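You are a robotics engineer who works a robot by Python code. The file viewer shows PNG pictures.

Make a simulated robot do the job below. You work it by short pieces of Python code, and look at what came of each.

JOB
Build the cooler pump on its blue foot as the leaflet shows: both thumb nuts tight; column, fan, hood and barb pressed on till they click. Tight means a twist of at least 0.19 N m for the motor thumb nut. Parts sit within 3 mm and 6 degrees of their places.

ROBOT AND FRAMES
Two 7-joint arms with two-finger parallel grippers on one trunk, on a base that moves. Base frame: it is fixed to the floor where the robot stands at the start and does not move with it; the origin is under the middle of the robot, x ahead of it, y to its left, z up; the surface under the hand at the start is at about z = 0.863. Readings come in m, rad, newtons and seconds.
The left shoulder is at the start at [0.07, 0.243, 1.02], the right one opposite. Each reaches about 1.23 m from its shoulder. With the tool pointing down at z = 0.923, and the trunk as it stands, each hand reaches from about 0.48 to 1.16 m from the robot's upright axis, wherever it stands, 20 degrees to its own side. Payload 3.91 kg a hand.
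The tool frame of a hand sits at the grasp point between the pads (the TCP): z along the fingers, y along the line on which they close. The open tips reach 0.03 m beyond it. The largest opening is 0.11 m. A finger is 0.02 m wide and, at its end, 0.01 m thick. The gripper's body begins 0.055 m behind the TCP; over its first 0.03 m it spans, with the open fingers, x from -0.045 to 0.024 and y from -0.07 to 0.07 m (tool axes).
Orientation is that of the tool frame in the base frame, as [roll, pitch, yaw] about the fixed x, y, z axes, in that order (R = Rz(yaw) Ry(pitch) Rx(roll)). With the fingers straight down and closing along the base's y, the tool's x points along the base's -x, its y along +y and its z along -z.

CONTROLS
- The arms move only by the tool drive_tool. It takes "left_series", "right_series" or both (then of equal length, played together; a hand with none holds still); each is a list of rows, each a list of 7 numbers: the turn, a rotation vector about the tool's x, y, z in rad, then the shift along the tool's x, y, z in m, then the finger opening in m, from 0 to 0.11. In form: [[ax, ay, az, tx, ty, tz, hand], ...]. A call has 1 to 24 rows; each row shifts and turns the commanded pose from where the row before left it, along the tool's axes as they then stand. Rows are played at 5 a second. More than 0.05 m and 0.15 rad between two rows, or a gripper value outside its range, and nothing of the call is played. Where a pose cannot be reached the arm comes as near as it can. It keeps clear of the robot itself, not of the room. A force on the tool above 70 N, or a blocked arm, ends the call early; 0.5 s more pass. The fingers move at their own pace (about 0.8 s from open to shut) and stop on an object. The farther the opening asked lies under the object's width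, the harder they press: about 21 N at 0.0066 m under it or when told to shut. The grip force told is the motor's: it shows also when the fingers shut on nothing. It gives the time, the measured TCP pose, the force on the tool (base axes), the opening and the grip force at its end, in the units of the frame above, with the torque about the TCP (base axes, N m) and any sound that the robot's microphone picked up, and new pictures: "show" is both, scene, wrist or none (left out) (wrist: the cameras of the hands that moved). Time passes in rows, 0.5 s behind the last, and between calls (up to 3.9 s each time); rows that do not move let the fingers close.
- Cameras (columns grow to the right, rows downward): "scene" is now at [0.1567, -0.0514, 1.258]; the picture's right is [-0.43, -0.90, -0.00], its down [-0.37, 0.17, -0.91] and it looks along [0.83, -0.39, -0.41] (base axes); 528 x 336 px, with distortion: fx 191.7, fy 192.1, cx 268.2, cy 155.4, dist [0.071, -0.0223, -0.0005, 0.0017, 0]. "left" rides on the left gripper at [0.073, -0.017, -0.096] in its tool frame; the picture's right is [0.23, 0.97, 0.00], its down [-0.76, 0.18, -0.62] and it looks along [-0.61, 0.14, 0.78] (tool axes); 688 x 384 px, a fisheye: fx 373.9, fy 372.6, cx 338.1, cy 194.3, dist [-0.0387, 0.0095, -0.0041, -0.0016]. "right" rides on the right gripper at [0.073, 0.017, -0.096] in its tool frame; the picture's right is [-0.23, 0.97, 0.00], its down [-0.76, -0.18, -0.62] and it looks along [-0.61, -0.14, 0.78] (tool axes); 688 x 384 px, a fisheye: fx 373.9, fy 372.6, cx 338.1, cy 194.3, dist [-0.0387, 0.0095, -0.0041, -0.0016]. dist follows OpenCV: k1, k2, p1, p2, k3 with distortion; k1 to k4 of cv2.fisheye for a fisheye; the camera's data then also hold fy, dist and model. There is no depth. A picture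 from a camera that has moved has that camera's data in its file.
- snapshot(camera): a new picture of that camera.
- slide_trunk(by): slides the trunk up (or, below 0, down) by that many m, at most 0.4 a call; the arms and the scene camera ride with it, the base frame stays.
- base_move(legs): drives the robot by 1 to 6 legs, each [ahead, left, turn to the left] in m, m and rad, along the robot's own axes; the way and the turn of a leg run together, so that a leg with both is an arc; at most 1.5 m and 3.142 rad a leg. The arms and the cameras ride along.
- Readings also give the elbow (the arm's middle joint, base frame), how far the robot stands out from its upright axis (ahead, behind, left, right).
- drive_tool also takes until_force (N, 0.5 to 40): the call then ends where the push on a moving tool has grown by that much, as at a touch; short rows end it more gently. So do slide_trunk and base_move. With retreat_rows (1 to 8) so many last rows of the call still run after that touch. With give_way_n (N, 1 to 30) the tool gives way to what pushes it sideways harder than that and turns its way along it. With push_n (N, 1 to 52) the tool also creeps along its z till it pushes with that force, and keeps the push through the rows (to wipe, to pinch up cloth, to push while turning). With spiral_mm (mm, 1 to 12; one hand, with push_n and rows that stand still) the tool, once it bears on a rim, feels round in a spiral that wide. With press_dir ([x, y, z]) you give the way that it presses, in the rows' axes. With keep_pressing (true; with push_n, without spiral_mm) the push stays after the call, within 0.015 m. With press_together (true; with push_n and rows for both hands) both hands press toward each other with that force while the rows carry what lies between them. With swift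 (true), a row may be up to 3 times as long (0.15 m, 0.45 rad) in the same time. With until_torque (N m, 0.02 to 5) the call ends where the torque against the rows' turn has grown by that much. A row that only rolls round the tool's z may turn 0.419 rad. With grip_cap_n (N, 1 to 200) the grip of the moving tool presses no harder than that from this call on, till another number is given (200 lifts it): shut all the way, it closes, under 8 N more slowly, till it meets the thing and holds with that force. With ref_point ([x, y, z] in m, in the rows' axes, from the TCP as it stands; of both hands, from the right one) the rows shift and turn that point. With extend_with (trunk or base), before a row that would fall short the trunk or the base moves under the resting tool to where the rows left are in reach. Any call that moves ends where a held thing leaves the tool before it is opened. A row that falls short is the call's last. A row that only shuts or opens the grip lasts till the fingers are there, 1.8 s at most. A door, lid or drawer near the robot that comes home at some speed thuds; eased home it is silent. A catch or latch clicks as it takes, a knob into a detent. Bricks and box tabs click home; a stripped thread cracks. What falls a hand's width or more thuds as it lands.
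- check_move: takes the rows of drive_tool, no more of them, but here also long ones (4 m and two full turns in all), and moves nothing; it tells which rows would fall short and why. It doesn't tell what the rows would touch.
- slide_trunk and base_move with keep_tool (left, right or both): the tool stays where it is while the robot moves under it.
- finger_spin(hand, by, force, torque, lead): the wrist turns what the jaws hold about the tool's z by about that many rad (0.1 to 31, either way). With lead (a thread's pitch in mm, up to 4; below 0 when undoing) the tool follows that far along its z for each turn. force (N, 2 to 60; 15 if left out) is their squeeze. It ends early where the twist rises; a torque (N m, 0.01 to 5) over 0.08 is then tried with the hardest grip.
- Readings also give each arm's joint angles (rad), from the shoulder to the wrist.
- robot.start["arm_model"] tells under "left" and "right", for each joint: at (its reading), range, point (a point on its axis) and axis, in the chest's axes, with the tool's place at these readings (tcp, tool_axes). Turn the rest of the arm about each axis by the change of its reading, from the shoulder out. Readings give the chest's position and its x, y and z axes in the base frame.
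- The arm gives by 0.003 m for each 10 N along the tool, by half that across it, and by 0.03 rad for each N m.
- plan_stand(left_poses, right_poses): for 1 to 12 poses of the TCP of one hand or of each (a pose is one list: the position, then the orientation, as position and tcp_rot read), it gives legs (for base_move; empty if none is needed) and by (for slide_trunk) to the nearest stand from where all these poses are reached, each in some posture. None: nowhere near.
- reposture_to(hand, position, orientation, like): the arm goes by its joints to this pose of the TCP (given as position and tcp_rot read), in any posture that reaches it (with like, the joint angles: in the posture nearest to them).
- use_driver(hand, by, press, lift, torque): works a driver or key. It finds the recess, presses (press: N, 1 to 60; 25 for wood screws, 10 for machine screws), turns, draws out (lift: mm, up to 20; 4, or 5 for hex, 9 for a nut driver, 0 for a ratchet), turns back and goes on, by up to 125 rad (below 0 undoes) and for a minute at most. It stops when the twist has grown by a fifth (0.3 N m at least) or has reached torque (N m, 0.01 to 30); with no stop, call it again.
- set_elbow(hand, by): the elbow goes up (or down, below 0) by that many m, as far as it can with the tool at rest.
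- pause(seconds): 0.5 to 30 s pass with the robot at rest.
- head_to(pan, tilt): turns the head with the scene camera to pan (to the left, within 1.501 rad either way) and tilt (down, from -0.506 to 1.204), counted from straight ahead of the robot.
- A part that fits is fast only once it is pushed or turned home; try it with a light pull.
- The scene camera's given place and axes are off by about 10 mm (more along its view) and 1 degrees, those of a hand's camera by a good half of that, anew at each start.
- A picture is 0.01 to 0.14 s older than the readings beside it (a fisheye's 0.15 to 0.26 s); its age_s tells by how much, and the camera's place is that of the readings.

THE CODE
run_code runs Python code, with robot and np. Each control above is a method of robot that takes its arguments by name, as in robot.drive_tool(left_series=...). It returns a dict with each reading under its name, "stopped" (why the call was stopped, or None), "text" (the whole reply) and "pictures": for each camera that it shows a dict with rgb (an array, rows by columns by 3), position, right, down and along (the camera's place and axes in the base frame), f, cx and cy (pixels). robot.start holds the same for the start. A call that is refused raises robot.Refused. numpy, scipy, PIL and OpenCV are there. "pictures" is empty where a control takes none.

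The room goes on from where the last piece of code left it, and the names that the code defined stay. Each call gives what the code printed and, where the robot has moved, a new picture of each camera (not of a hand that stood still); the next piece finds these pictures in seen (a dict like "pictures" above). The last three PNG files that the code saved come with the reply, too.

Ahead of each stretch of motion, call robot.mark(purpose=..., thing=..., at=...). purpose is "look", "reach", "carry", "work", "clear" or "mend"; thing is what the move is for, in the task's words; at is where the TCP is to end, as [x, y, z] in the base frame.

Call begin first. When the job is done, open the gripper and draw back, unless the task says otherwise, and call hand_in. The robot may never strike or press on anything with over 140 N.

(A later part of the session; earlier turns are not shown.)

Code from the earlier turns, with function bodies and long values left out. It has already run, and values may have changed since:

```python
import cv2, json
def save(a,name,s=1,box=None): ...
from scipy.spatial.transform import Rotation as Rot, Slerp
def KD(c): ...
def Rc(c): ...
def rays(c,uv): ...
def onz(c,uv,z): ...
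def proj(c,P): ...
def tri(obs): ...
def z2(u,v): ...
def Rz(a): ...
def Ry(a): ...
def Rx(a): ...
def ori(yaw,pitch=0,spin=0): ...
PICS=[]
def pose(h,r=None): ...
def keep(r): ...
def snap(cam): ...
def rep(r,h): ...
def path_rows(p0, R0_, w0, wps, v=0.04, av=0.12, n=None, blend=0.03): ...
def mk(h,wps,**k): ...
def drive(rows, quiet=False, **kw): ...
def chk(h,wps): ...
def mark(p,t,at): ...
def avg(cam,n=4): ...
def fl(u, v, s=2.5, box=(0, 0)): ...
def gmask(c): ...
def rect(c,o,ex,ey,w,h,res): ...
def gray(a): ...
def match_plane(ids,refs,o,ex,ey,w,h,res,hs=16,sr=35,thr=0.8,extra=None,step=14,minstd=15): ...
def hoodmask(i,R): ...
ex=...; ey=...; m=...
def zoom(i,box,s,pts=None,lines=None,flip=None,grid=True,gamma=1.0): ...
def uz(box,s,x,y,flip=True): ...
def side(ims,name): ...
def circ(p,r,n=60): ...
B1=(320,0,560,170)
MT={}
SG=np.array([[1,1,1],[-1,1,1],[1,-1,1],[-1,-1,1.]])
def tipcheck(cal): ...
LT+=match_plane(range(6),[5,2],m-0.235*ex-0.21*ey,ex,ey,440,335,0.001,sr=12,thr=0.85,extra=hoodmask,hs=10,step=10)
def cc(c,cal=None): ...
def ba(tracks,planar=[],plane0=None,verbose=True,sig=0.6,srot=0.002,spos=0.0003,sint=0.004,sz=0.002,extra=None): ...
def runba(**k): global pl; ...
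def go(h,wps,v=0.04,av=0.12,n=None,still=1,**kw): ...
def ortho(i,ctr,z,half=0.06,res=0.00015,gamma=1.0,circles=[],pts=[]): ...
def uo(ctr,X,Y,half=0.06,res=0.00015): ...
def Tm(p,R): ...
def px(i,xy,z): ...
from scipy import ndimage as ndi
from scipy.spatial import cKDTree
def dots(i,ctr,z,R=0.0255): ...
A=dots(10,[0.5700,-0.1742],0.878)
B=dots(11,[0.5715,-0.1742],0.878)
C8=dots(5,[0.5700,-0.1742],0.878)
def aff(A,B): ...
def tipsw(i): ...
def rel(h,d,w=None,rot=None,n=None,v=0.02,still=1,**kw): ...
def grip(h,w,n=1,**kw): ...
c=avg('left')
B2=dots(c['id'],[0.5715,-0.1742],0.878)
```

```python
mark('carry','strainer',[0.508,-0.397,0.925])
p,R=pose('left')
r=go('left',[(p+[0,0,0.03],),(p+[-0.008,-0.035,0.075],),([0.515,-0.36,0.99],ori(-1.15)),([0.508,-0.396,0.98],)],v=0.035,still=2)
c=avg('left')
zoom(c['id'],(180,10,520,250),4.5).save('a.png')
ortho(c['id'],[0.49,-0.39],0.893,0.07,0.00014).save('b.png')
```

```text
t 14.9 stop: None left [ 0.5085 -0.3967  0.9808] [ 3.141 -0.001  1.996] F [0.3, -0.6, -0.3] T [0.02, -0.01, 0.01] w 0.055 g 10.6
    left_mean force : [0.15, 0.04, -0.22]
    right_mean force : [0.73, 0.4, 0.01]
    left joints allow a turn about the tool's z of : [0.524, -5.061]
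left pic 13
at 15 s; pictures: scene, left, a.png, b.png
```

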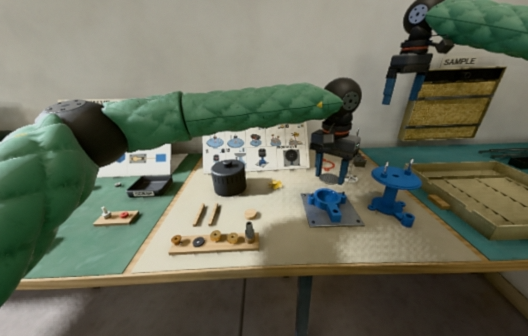

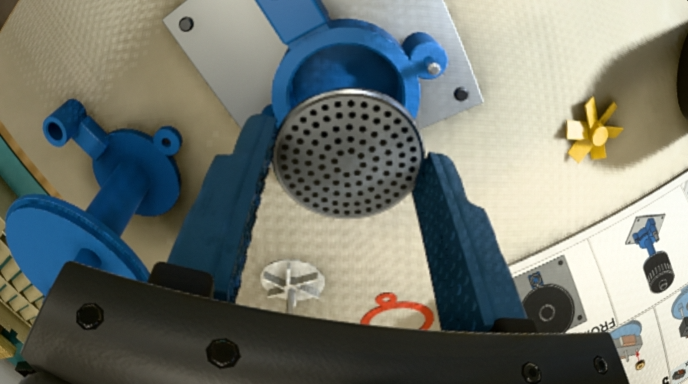

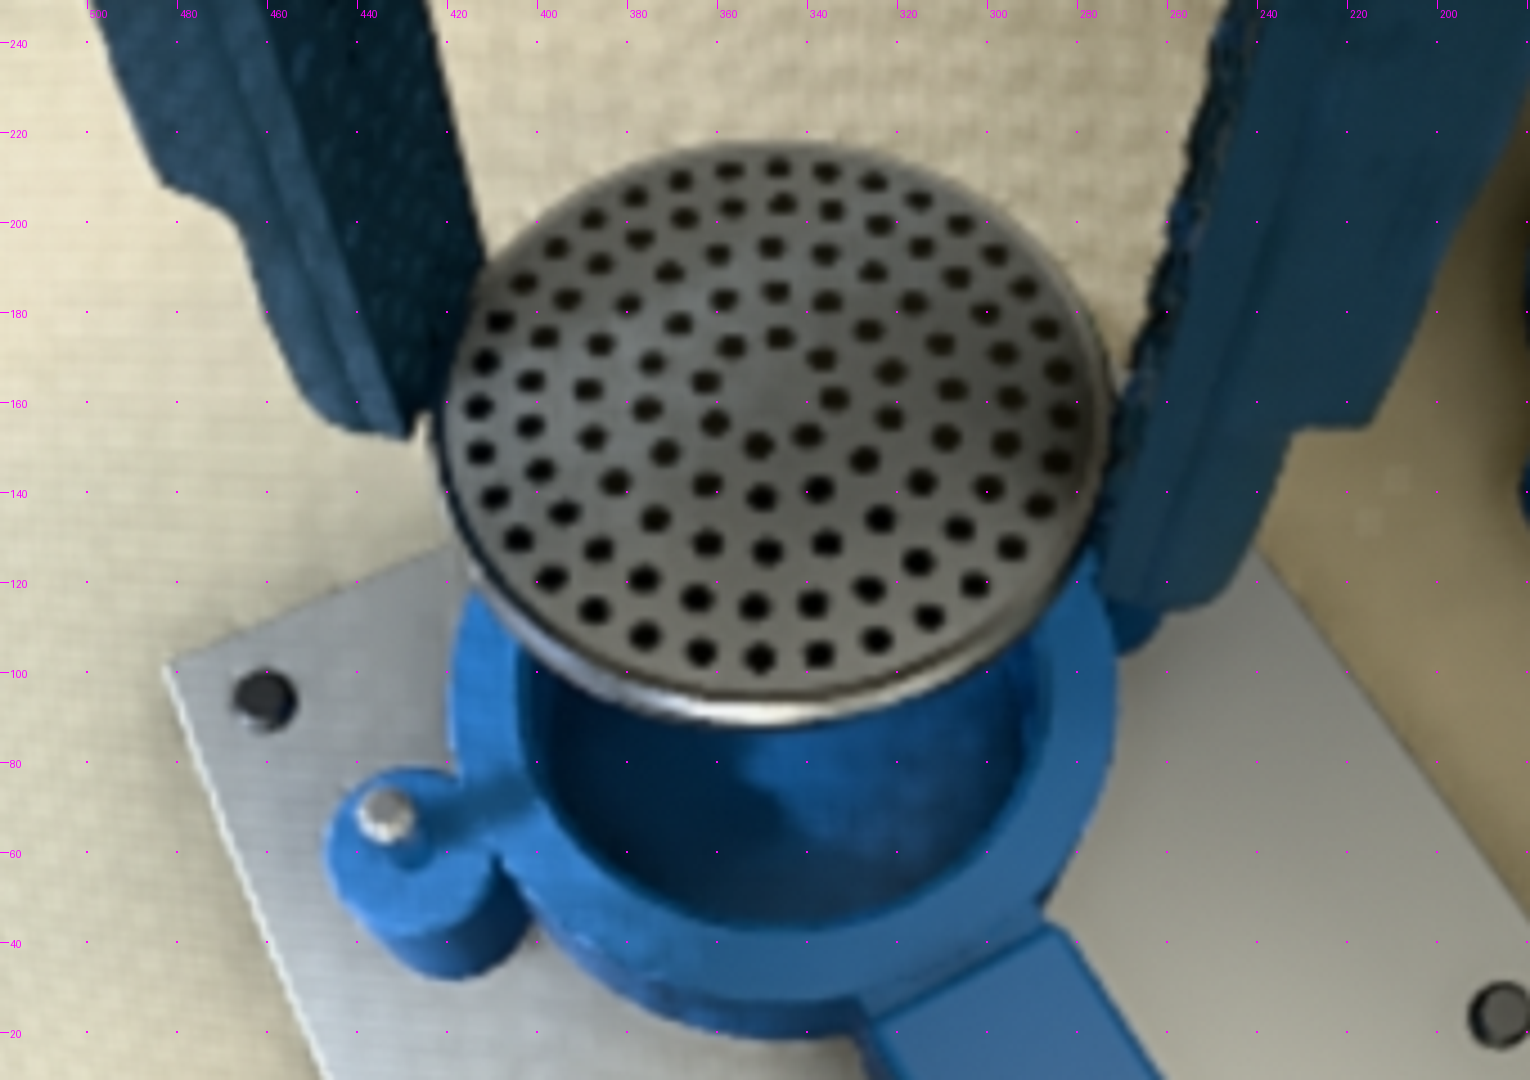

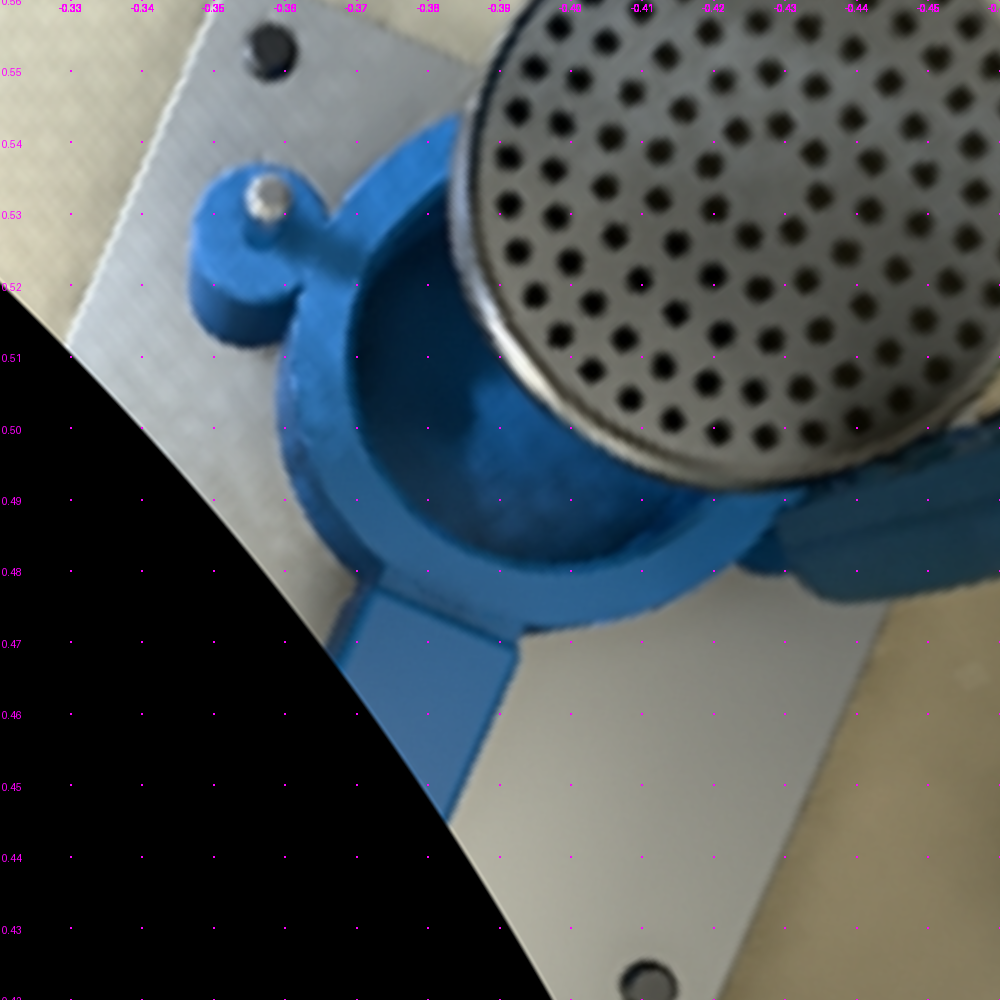

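```python
def fitc(P):
    P=np.array(P)[:,:2];s=np.linalg.lstsq(np.c_[2*P,np.ones(len(P))],(P**2).sum(1),rcond=None)[0];r=np.sqrt(s[2]+s[0]**2+s[1]**2)
    return np.r_[s[:2],r],np.round((np.linalg.norm(P-s[:2],axis=1)-r)*1000,2)
print(fitc([uo([0.49,-0.39],*q,0.07,0.00014) for q in [(346,360),(430,524),(555,568),(700,512),(447,176)]]))
B13=(180,10,520,250)
MT['scrFR'].append((13,uz(B13,4.5,1502,1014)));MT['plBL'].append((13,uz(B13,4.5,171,664)));MT['fan'].append((13,(600,136)));MT['ear1'].append((13,(386,297.5)));MT['plFR'].append((13,(162,19)))
runba(srot=0.003,spos=0.0007)
```

```text
(array([ 0.5101, -0.3981,  0.0296]), array([ 0.03, -0.08,  0.07, -0.03, -0.  ]))
left [ 0.0082  0.0019 -0.0111 -0.0043 -0.0046  0.0087  0.0014 -0.0009  0.0028 -0.0001] 
   +- [0.004  0.0046 0.0017 0.0006 0.001  0.0014 0.003  0.0035 0.0033 0.0016]
right [ 0.0033 -0.0038 -0.0014  0.0013  0.0003  0.0034 -0.0012  0.0004 -0.0016 -0.0001] 
   +- [0.0059 0.0055 0.002  0.0008 0.0012 0.0013 0.0032 0.0036 0.0035 0.0018]
scene [-0.0231 -0.0143  0.015  -0.003   0.0109  0.0063 -0.0002 -0.0003 -0.0018 -0.0002] 
   +- [0.0075 0.0081 0.0039 0.0053 0.0047 0.0034 0.0038 0.0038 0.0038 0.0019]
tip [0.0096 0.0551 0.0292] cost 29.692405901425378
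0 115 0.12 [-0.9 -0.   0.4  0.   0.1 -0.1]
1 56 0.13 [ 0.1 -0.4  2.  -0.2  0.1  0. ]
2 33 0.05 [ 1.7 -0.3  1.9  0.2 -0.3 -0.2]
3 91 0.09 [ 1.3 -2.7 -0.3 -0.7 -0.3  0.5]
4 68 0.12 [-3.8  4.6  0.4  1.2  0.6 -0.1]
5 18 0.1 [ 1.  -1.4 -0.5 -0.2 -0.1 -0.2]
7 8 0.22 [ 0.4 -0.3 -0.  -0.  -0.   0.1]
10 11 0.11 [ 1.1  1.9 -0.2  0.1 -0.1  0.7]
13 5 0.2 [-0.3 -0.3 -0.4 -0.2  0.  -0.6]
outlet [ 0.4479 -0.3714  0.8939] [0.2 0.2 0.2]
scrFL [ 0.4616 -0.3138  0.869 ] [0.2 0.3 0.1]
scrFR [ 0.4153 -0.4213  0.8676] [0.2 0.2 0.3 0.2]
plFL [ 0.4552 -0.2995  0.8671] [0.3 0.2 0.2]
plFR [ 0.4003 -0.4265  0.867 ] [0.3 0.2 0.2]
plBL [ 0.5812 -0.3548  0.866 ] [0.1 0.3 0.1 0. ]
strainer [ 0.571  -0.1746  0.8755] [0.1 0.2]
bush [0.5473 0.0101 0.8862] [0. 0.]
fan [ 0.6662 -0.3048  0.8733] [0.1 0.8 0.4 0.1]
knob [ 0.7274 -0.1609  0.9576] [0. 0.]
m1 [ 0.6391 -0.673   0.8847] [0. 0.]
m2 [ 0.6671 -0.6919  0.8853] [0.2 0.3]
m3 [ 0.6956 -0.7111  0.8847] [0.2 0.2]
ear1 [ 0.6693 -0.5365  0.8612] [0.1 0.3 0.3]
st0 [ 0.5701 -0.174   0.8784] [0.1 0.1]
st1 [ 0.5938 -0.1745  0.8777] [0. 0.]
st2 [ 0.5466 -0.1737  0.8787] [0.2 0.1]
st3 [ 0.568  -0.1505  0.8788] [0.1 0.1]
st4 [ 0.5676 -0.1973  0.8784] [0.1 0.1]
at 15 s; pictures: none, as the robot has not moved
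```

```python
r=go('left',[([0.5085,-0.3981,0.9275],)],v=0.02,still=2)
c=avg('left')
ortho(c['id'],[0.51,-0.398],0.893,0.06,0.0001).save('b.png')
```

```text
t 16.7 stop: None left [ 0.5083 -0.3969  0.9274] [ 3.141 -0.001  1.996] F [0.0, 0.7, -0.6] T [-0.02, 0.03, 0.01] w 0.055 g 10.2
    left_mean force : [0.45, -0.31, -0.4]
    right_mean force : [-0.22, 0.11, 0.17]
    left joints allow a turn about the tool's z of : [0.524, -5.411]
left pic 14
at 17 s; pictures: scene, left, b.png
```

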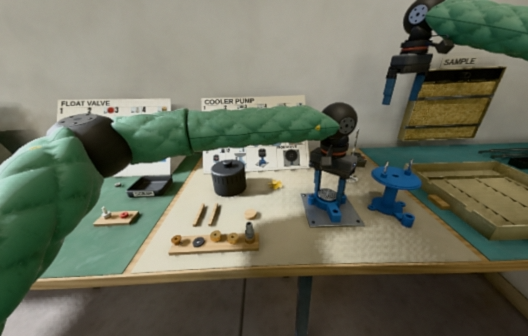

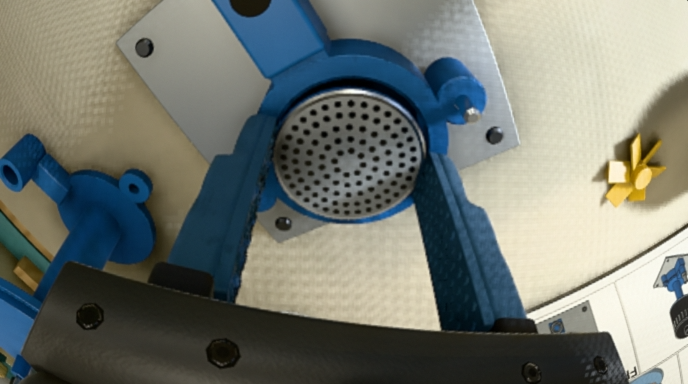

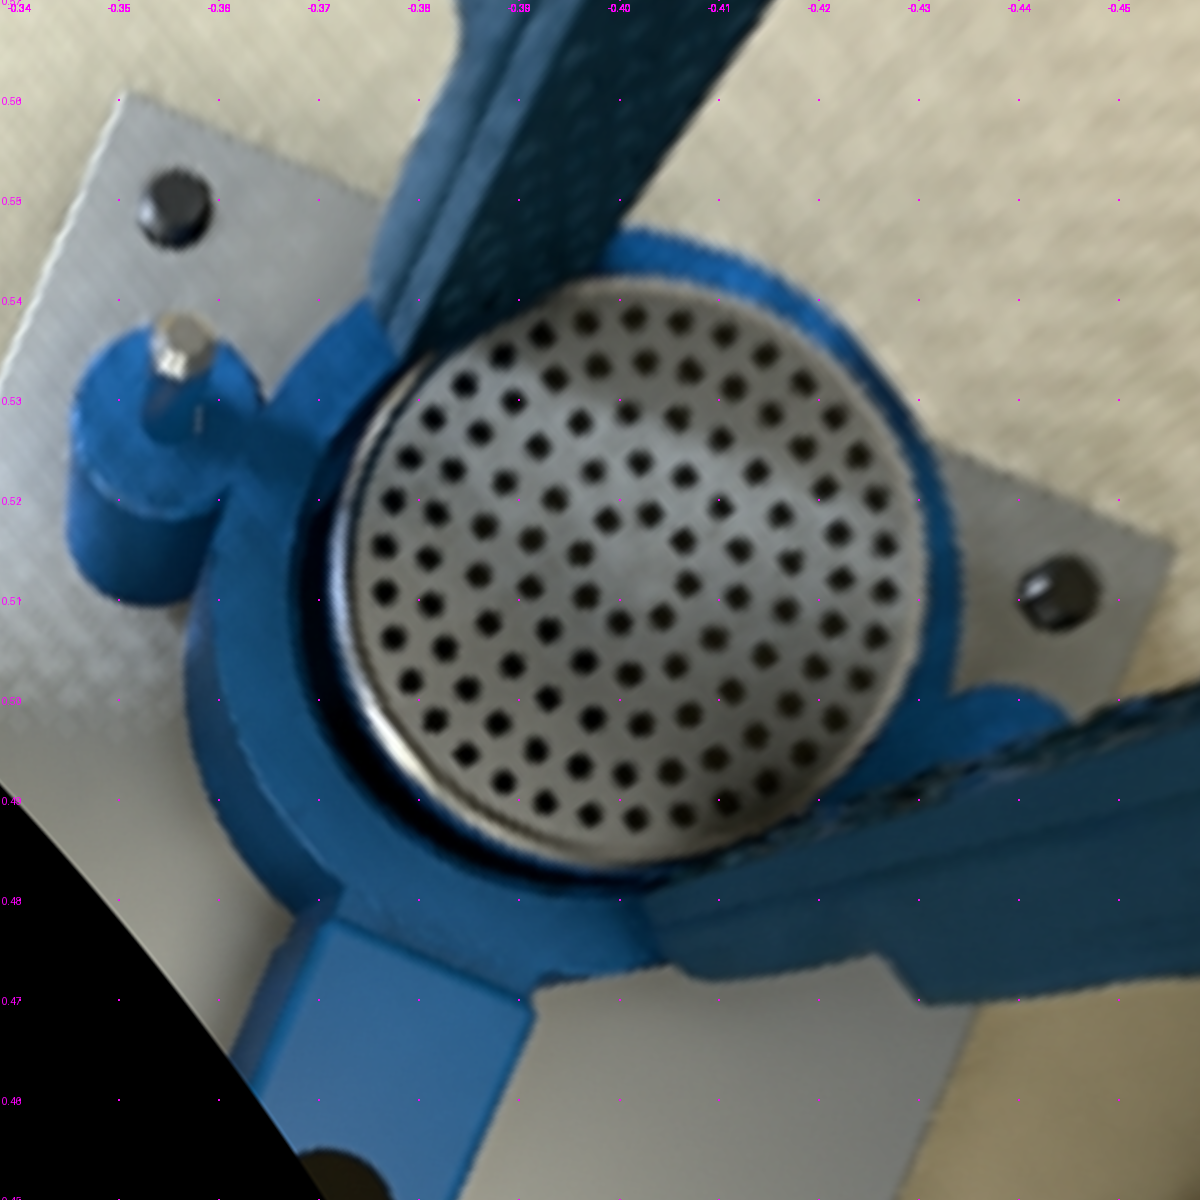

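```python
def samp(i,P):
    c=cc(i);uv=proj(c,P.reshape(-1,3)).astype(np.float32).reshape(P.shape[:-1]+(2,))
    return cv2.remap(c['rgb'].astype(np.float32),uv[...,0],uv[...,1],cv2.INTER_CUBIC)
def edgec(i,c0,r,z,angs,win=0.0012,sign=0,ch=None):
    a=np.radians(np.concatenate([np.arange(s,e,3.) for s,e in angs]));rr=np.linspace(r-win,r+win,49)
    P=np.stack([c0[0]+np.outer(np.cos(a),rr),c0[1]+np.outer(np.sin(a),rr),np.full((len(a),49),z)],-1)
    v=ndi.gaussian_filter1d(samp(i,P),2,axis=1,order=1,mode='nearest')
    g=np.linalg.norm(v,axis=2) if sign==0 else sign*(v@np.array(ch if ch is not None else [1,1,1.]))
    j=g.argmax(1);Q=P[np.arange(len(a)),j];Q=Q[(j>0)&(j<48)]
    for it in range(3):
        f,e=fitc(Q);Q=Q[np.abs(e)<max(0.1,2*e.std())]
    f,e=fitc(Q);print('circle',f,'n',len(Q),'of',len(a),'sd',round(e.std(),2));return f
edgec(13,[0.5101,-0.3981],0.0296,0.893,[(70,220)],0.0008)
edgec(14,[0.510,-0.3968],0.0298,0.893,[(50,185)],0.0008)
edgec(14,[0.510,-0.3968],0.0374,0.893,[(-100,-5),(40,55),(175,190)])
q=dots(14,[0.5101,-0.397],0.902);aff(B,q);print(cc(14)['position'])
```

```text
circle [ 0.5093 -0.397   0.0288] n 45 of 50 sd 0.22
circle [ 0.5103 -0.3969  0.0302] n 45 of 45 sd 0.11
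circle [ 0.5099 -0.3965  0.0375] n 39 of 42 sd 0.16
104 [ 0.9922  0.0159 -0.0167  0.994   0.5093 -0.397 ] [ 0.5715 -0.1741] scale 0.9932057577707373 4.5598595456779925e-05
[ 0.4618 -0.3418  1.0133]
at 17 s; pictures: none, as the robot has not moved
```

```python
p,R=pose('left')
r=go('left',[(p+[0,0.0008,-0.002],),(p+[0,0.0008,-0.008],)],v=0.0015,still=0,until_force=3)
c=avg('left')
ortho(c['id'],[0.51,-0.398],0.893,0.06,0.0001).save('b.png')
edgec(c['id'],[0.510,-0.3968],0.0374,0.893,[(-100,-5),(40,55),(175,190)])
q=dots(c['id'],[0.5101,-0.397],c['tp'][2]-0.0265);aff(B,q)
```

```text
t 18.5 stop: stopped in row 6 (left hand): the force on the tool changed by as much as was asked; the commanded pose now lies on the row's line, as far along as the tool got left [ 0.508  -0.3963  0.923 ] [-3.141  0.001  1.995] F [1.8, 0.8, 0.1] T [0.03, -0.07, -0.02] w 0.055 g 10.2
    left joints allow a turn about the tool's z of : [0.524, -5.585]
    stopped in row 6 (left hand) : the force on the tool changed by as much as was asked; the commanded pose now lies on the row's line, as far along as the tool got
left pic 15
circle [ 0.5099 -0.3978  0.0374] n 37 of 42 sd 0.13
104 [ 1.0009  0.0173 -0.0165  1.0033  0.5101 -0.3975] [ 0.5715 -0.1741] scale 1.0022391981550756 4.5849054536029814e-05
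at 18 s; pictures: scene, left, b.png
```

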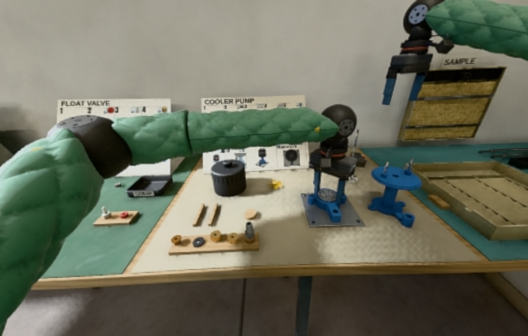

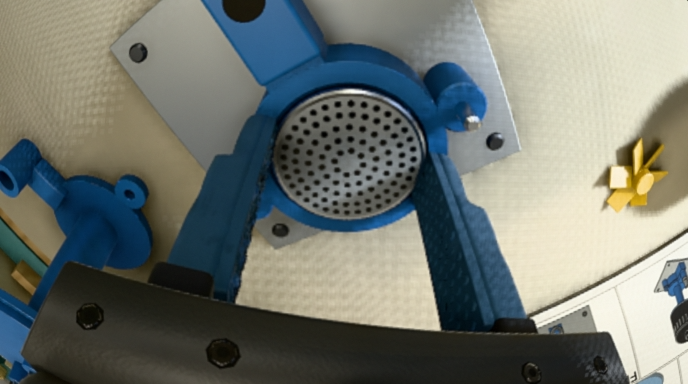

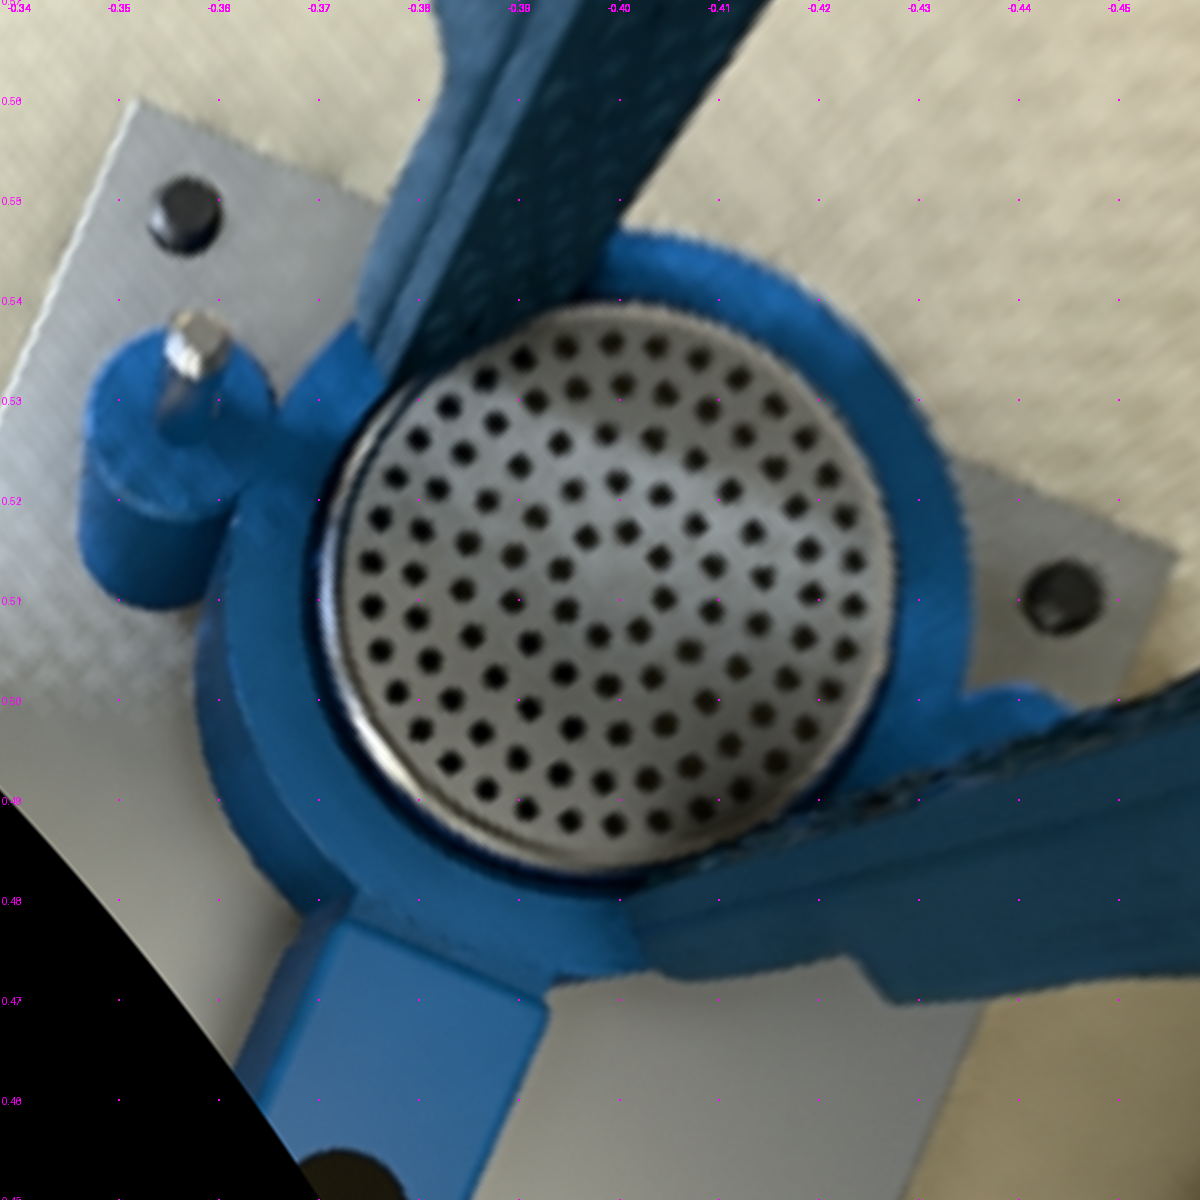

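```python
mark('clear','strainer',[0.508,-0.39,0.98])
grip('left',0.063,2)
p,R=pose('left')
r=go('left',[(p+[0,0,0.025],),(p+[0,0.012,0.055],None,0.09)],v=0.025,still=2)
c=avg('left')
ortho(c['id'],[0.50,-0.398],0.893,0.065,0.0001).save('b.png')
```

```text
t 19.2 stop: None left [ 0.5076 -0.3963  0.923 ] [-3.141  0.001  1.995] F [-0.6, -0.6, 0.8] T [0.01, -0.06, -0.04] w 0.0629 g 0.1
    left_mean force : [0.05, -0.19, 0.3]
    right_mean force : [0.0, -0.05, -0.26]
    left joints allow a turn about the tool's z of : [0.524, -5.585]
t 20.6 stop: None left [ 0.5096 -0.3849  0.9789] [ 3.141 -0.002  1.995] F [0.5, -0.3, -0.5] T [-0.02, 0.03, 0.01] w 0.0899 g 0.0
    left_mean force : [-0.25, 0.1, 0.09]
    right_mean force : [-0.27, -0.05, 0.19]
    left joints allow a turn about the tool's z of : [0.524, -5.236]
left pic 16
at 21 s; pictures: scene, left, b.png
```

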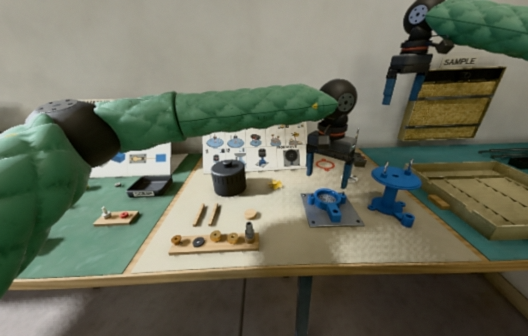

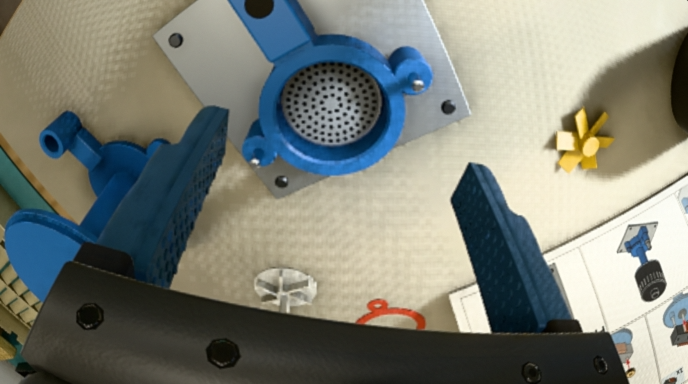

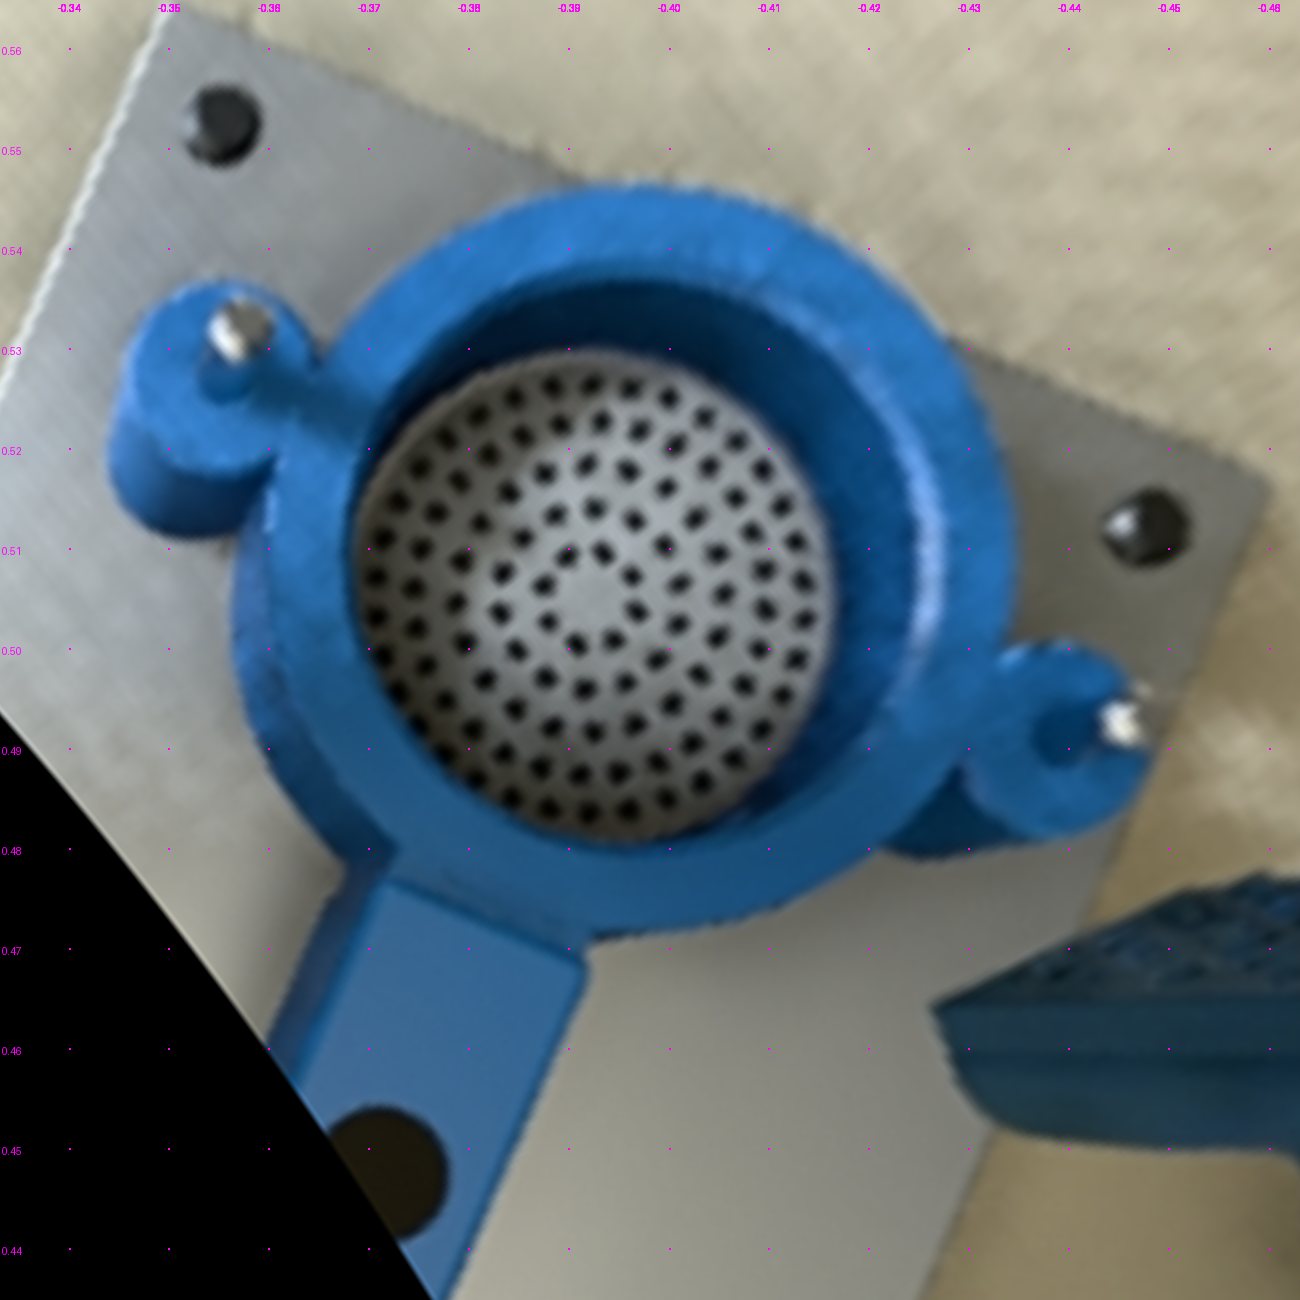

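```python
q=dots(16,[0.5092,-0.3973],0.875,R=0.0225);print(len(q))
side([ortho(i,[0.59,-0.565],0.865,0.04,0.0002) for i in (1,4,13,16)],'a.png')
print(tri([(cc(1),(543.5,86)),(cc(0),z2(941,218))]))
print(onz(cc(1),(543.5,86),1.06),onz(cc(1),(543.5,86),1.07))
```

```text
70
(array([ 0.5853, -0.5668,  1.0493]), [array([0. , 0.1]), array([0., 0.])])
[ 0.58   -0.5726  1.06  ] [ 0.5751 -0.578   1.07  ]
at 21 s; pictures: a.png
```

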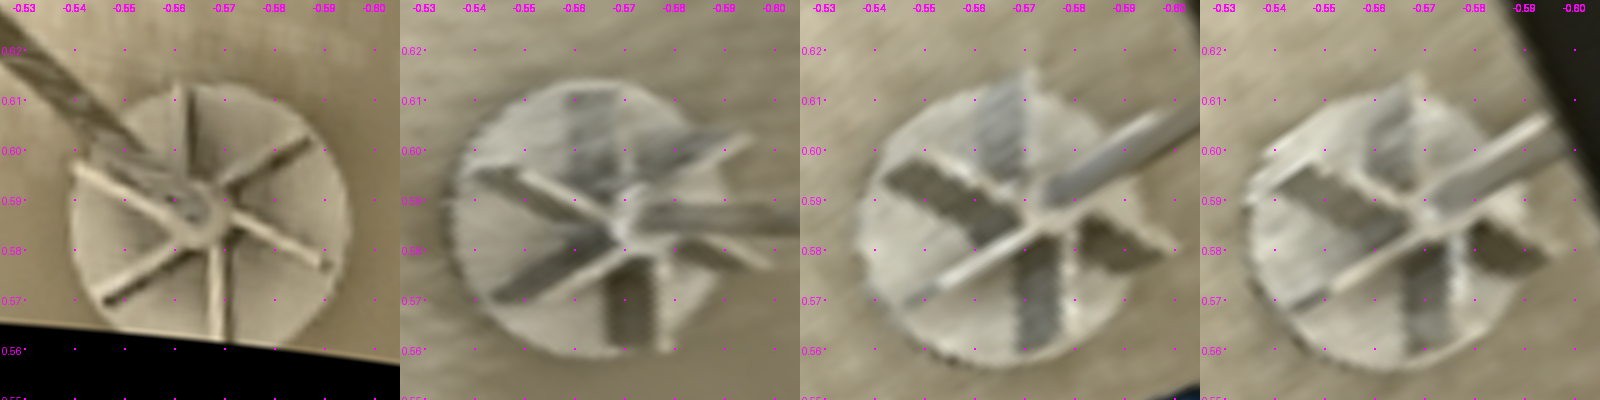

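```python
FOOT=np.array([0.5093,-0.3974,0.893]);FY=-0.407
wl=[([0.495,-0.225,1.01],ori(-1.27,np.radians(20),-0.23),0.11)];wr=[([0.585,-0.567,1.095],ori(0.0),0.045)]
chk('left',wl);chk('right',wr+[([0.585,-0.567,1.025],),([0.585,-0.567,1.08],),([0.51,-0.4,1.08],),([0.51,-0.4,1.03],)])
mark('reach','impeller',[0.585,-0.567,1.025])
def both(wl,wr,still=2,**kw):
    n=max(len(mk('left',wl)),len(mk('right',wr)));a=mk('left',wl,n=n);b=mk('right',wr,n=n)
    return drive({'left':a+[[0,0,0,0,0,0,a[-1][6]]]*still,'right':b},**kw)
r=both(wl,wr)
c=avg('left');c=avg('right')
save(c['rgb'][::-1,::-1],'b.png',2.5)
```

```text
every row is in reach
right hand would fall short: row 10, 11, 12 (row 10: the arm would meet the other arm; short by 0.019 m and 0.0 rad; the last pose is in reach with the trunk moved by -0.25 m; with extend_with the robot looks for a place from which the rows are in reach)
t 23.4 stop: None left [ 0.4938 -0.2242  1.008 ] [3.064 0.339 1.628] F [-0.6, 0.4, -0.4] T [-0.01, -0.06, -0.01] w 0.1074 g 0.1
    left_mean force : [-0.12, -0.04, 0.02]
    right_mean force : [-0.04, 0.34, 0.15]
    left joints allow a turn about the tool's z of : [0.175, -5.76]
    right joints allow a turn about the tool's z of : [2.967, -3.491]
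t 23.4 stop: None right [ 0.5839 -0.566   1.0974] [-3.139 -0.003  3.14 ] F [-0.7, -0.1, 0.0] T [-0.01, -0.05, 0.03] w 0.0443 g 0.1
    left_mean force : [-0.12, -0.04, 0.02]
    right_mean force : [-0.04, 0.34, 0.15]
    left joints allow a turn about the tool's z of : [0.175, -5.76]
    right joints allow a turn about the tool's z of : [2.967, -3.491]
left pic 17
right pic 18
at 23 s; pictures: scene, right, left, b.png
```

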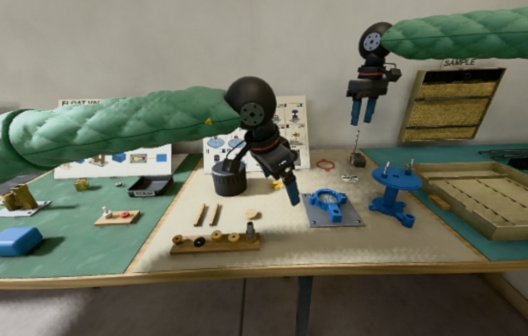

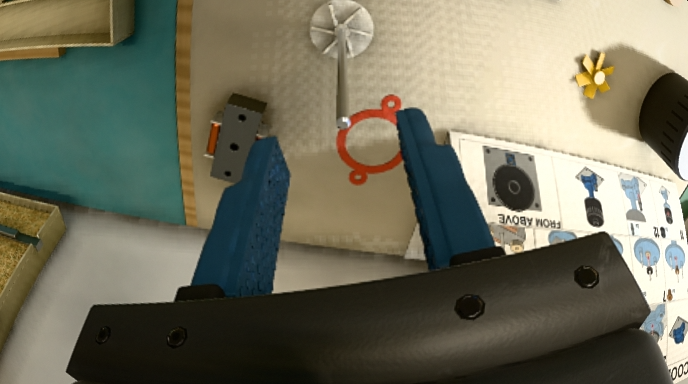

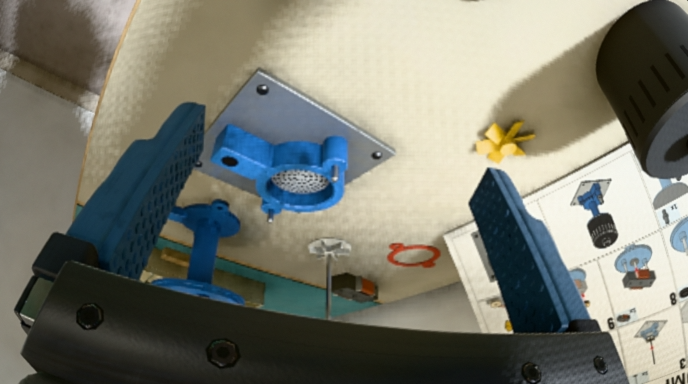

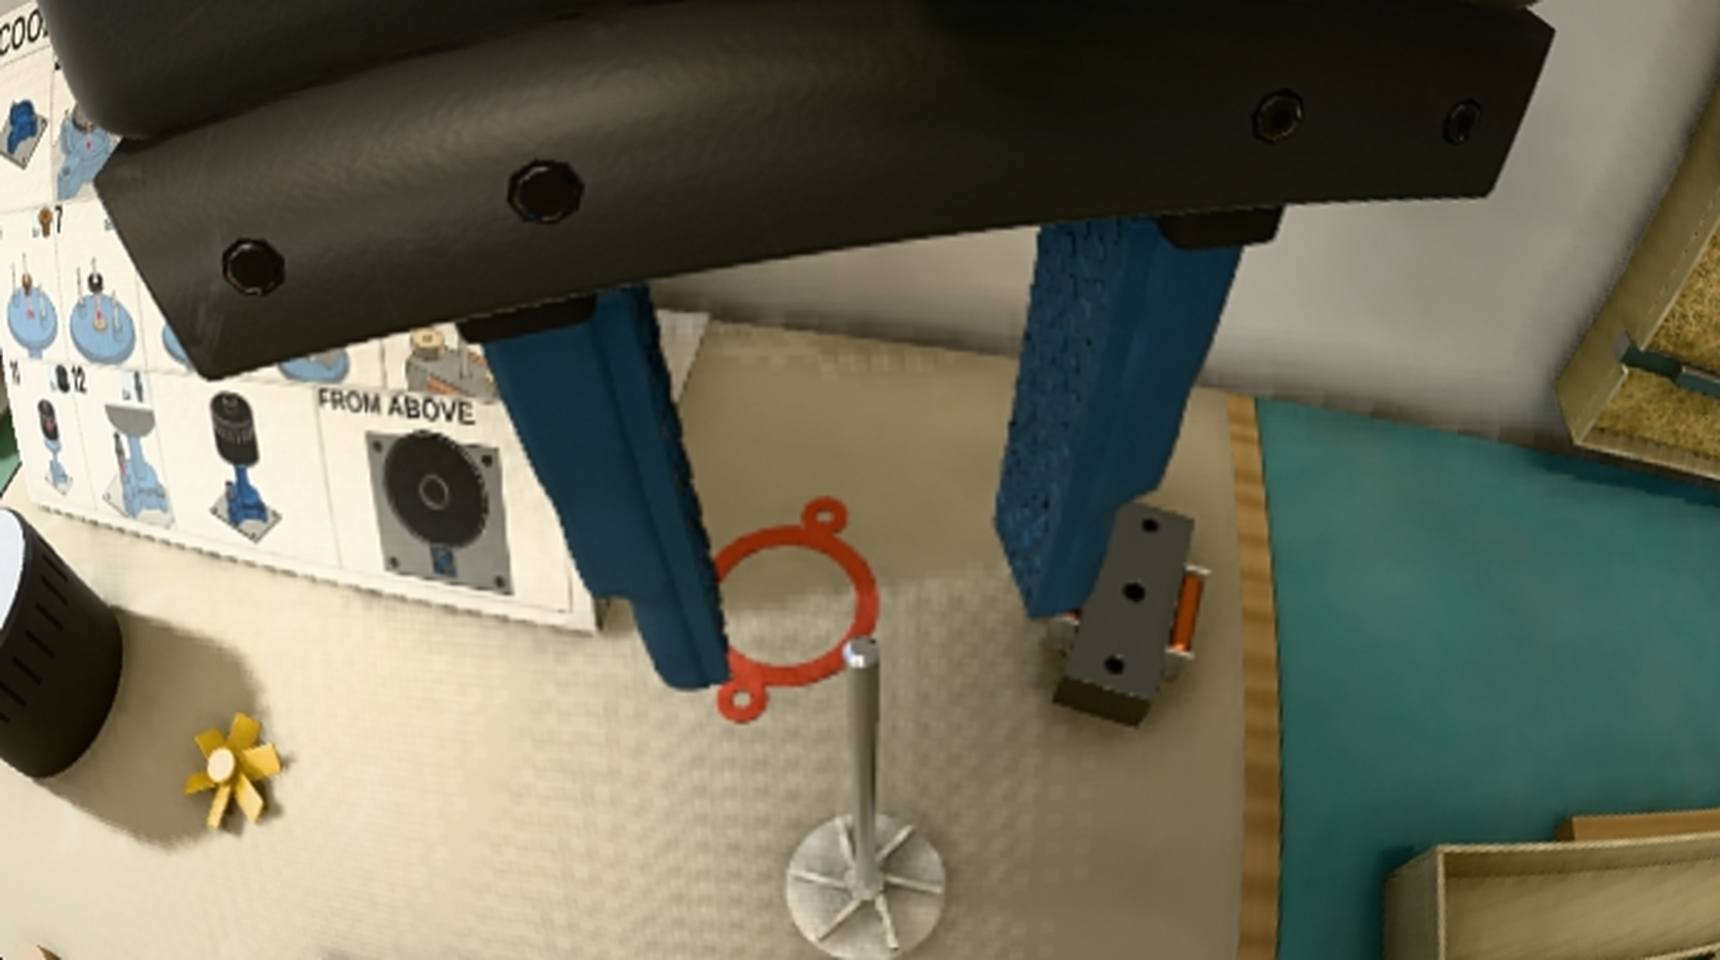

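```python
for k,uv in dict(m1=(1114,664),m2=(1134,591),m3=(1150,525),ear1=(741,699),fan=(221,764)).items(): MT[k].append((18,fl(*uv)))
MT['ear2']=[(1,uz(B1,4.5,466,92)),(18,fl(824,517))]
MT['shaft']=[(1,(543.5,86)),(18,fl(861,650))]
MT['fan'].append((16,(590.5,146)));MT['ear1'].append((16,(377,303.5)));MT['scrFR'].append((16,(176,40)))
MT['scrFL'].append((17,(263,89.5)));MT['outlet'].append((17,(230,161)));MT['outlet'].append((16,px(16,uo([0.50,-0.398],381,1173,0.065,0.0001),0.893)))
_g=gmask
def gmask(c):
    m=_g(c)
    if c['cam']!='scene' and c['w']<0.1:
        m[:]=255
        cv2.fillPoly(m,[np.array([(0,384),(0,270),(60,250),(330,308),(620,325),(640,384)] if c['cam']=='left' else [(55,384),(85,295),(350,272),(615,222),(662,290),(688,355),(688,384)])],0)
        for s in(1,-1):
            P=np.array([[x,s*(c['w']/2+y),z] for x in(-.012,.012) for y,z in((-.002,.033),(.013,.033),(.022,0),(.025,-.055),(-.002,-.055))])
            cv2.fillConvexPoly(m,cv2.convexHull(proj(cc(c['id']),c['tp']+P@c['tR'].T).astype(np.int32)),0)
    return m
LT+=match_plane([1,3,4,13,16,17,18],[18,17],m-0.235*ex-0.21*ey,ex,ey,440,335,0.001,sr=8,thr=0.85,extra=hoodmask,hs=12,step=12)
runba(srot=0.003,spos=0.0007)
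edgec(18,[0.585,-0.566],0.0275,0.865,[(-150,150)],0.003)
```

```text
left [ 0.009   0.0015 -0.0114 -0.0041 -0.0046  0.0088  0.0005 -0.0004  0.0024 -0.0012] 
   +- [0.0032 0.0038 0.0014 0.0004 0.0009 0.0012 0.002  0.0031 0.0028 0.0015]
right [ 0.0043 -0.0015 -0.0003  0.0008  0.0004  0.0031  0.0007 -0.0001 -0.0017 -0.0003] 
   +- [0.0053 0.005  0.0018 0.0007 0.001  0.0012 0.003  0.0035 0.0033 0.0018]
scene [-0.0231 -0.0148  0.0151 -0.0026  0.0107  0.0065 -0.0001 -0.0002 -0.0018 -0.0002] 
   +- [0.0074 0.0079 0.0038 0.0052 0.0046 0.0033 0.0038 0.0038 0.0038 0.0019]
tip [0.0096 0.0551 0.0293] cost 46.181801425120085
0 115 0.11 [-0.7 -0.   0.4  0.   0.1 -0. ]
1 97 0.12 [ 0.8  0.3  1.7 -0.5 -0.1 -0.4]
2 33 0.06 [ 2.4 -0.   2.6  0.3 -0.4 -0.3]
3 123 0.09 [ 1.3 -2.  -0.2 -0.9 -0.2  0.3]
4 106 0.12 [-4.1  3.8  0.9  1.7  0.6 -0.2]
5 18 0.13 [ 1.  -0.7 -0.6 -0.2 -0.2 -0.2]
7 8 0.17 [ 0.2 -0.3 -0.1 -0.  -0.   0.1]
10 11 0.07 [ 1.5  1.5 -0.6 -0.  -0.2  0.7]
13 23 0.1 [ 0.8  0.2 -0.4 -0.2 -0.  -0.8]
16 24 0.16 [-2.8 -0.1  0.3 -0.3  0.4 -0.6]
17 35 0.11 [ 1.8 -0.2 -1.2  0.3 -0.5  0.6]
18 36 0.15 [-0.8 -0.7  1.7  0.3  0.3  0.8]
outlet [ 0.4475 -0.3713  0.8944] [0.4 0.1 0.1 0.4 0.2]
scrFL [ 0.4613 -0.3136  0.8695] [0.2 0.2 0.  0.1]
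scrFR [ 0.4151 -0.4206  0.8686] [0.2 0.2 0.4 0.1 0.2]
plFL [ 0.4549 -0.2992  0.8676] [0.3 0.2 0.2]
plFR [ 0.4001 -0.4257  0.868 ] [0.4 0.3 0.3]
plBL [ 0.5806 -0.3543  0.8666] [0.  0.3 0.  0.1]
strainer [ 0.5704 -0.1744  0.8762] [0.  0.2]
bush [0.5466 0.0099 0.887 ] [0. 0.]
fan [ 0.6654 -0.3043  0.8738] [0.3 0.8 0.5 0.2 0.2 0.3]
knob [ 0.7273 -0.1607  0.9578] [0.1 0.1]
m1 [ 0.6383 -0.6724  0.8856] [0.1 0.2 0.2]
m2 [ 0.666  -0.6913  0.8863] [0.4 0.3 0.3]
m3 [ 0.6943 -0.7105  0.8858] [0.3 0.3 0.4]
ear1 [ 0.6683 -0.5359  0.8615] [0.2 0.7 0.2 0.1 0.6]
st0 [ 0.5697 -0.1738  0.8788] [0.1 0.1]
st1 [ 0.5933 -0.1744  0.8781] [0. 0.]
st2 [ 0.5462 -0.1735  0.879 ] [0.1 0.1]
st3 [ 0.5676 -0.1504  0.8792] [0.1 0.1]
st4 [ 0.5672 -0.1971  0.8788] [0.1 0.1]
ear2 [ 0.7468 -0.5846  0.8612] [0.3 0.3]
shaft [ 0.5855 -0.5656  1.0476] [0.2 0.1]
circle [ 0.5847 -0.5655  0.0279] n 85 of 100 sd 0.21
at 23 s; pictures: none, as the robot has not moved
```

```python
mark('reach','impeller',[0.585,-0.5655,1.028])
r=go('right',[([0.585,-0.5657,1.028],ori(0.0),0.02)],v=0.025,still=2)
c=avg('right')
L=np.array([[0.585,-0.5655,z] for z in np.linspace(0.865,1.048,30)])
zoom(c['id'],(240,0,440,280),4,pts=tipsw(c['id']),lines=[L]).save('a.png')
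edgec(c['id'],[0.585,-0.5655],0.0279,0.865,[(-180,-100),(100,180)],0.003)
```

```text
t 24.9 stop: None right [ 0.5852 -0.5663  1.0273] [ 3.137  0.002 -3.141] F [0.8, -0.7, 0.0] T [-0.02, 0.04, 0.0] w 0.0203 g 0.1
    left_mean force : [0.09, -0.69, -0.15]
    right_mean force : [-0.36, -0.24, -0.35]
    right joints allow a turn about the tool's z of : [2.967, -3.491]
right pic 19
circle [ 0.5867 -0.5633  0.0279] n 49 of 54 sd 0.17
at 25 s; pictures: scene, right, a.png
```

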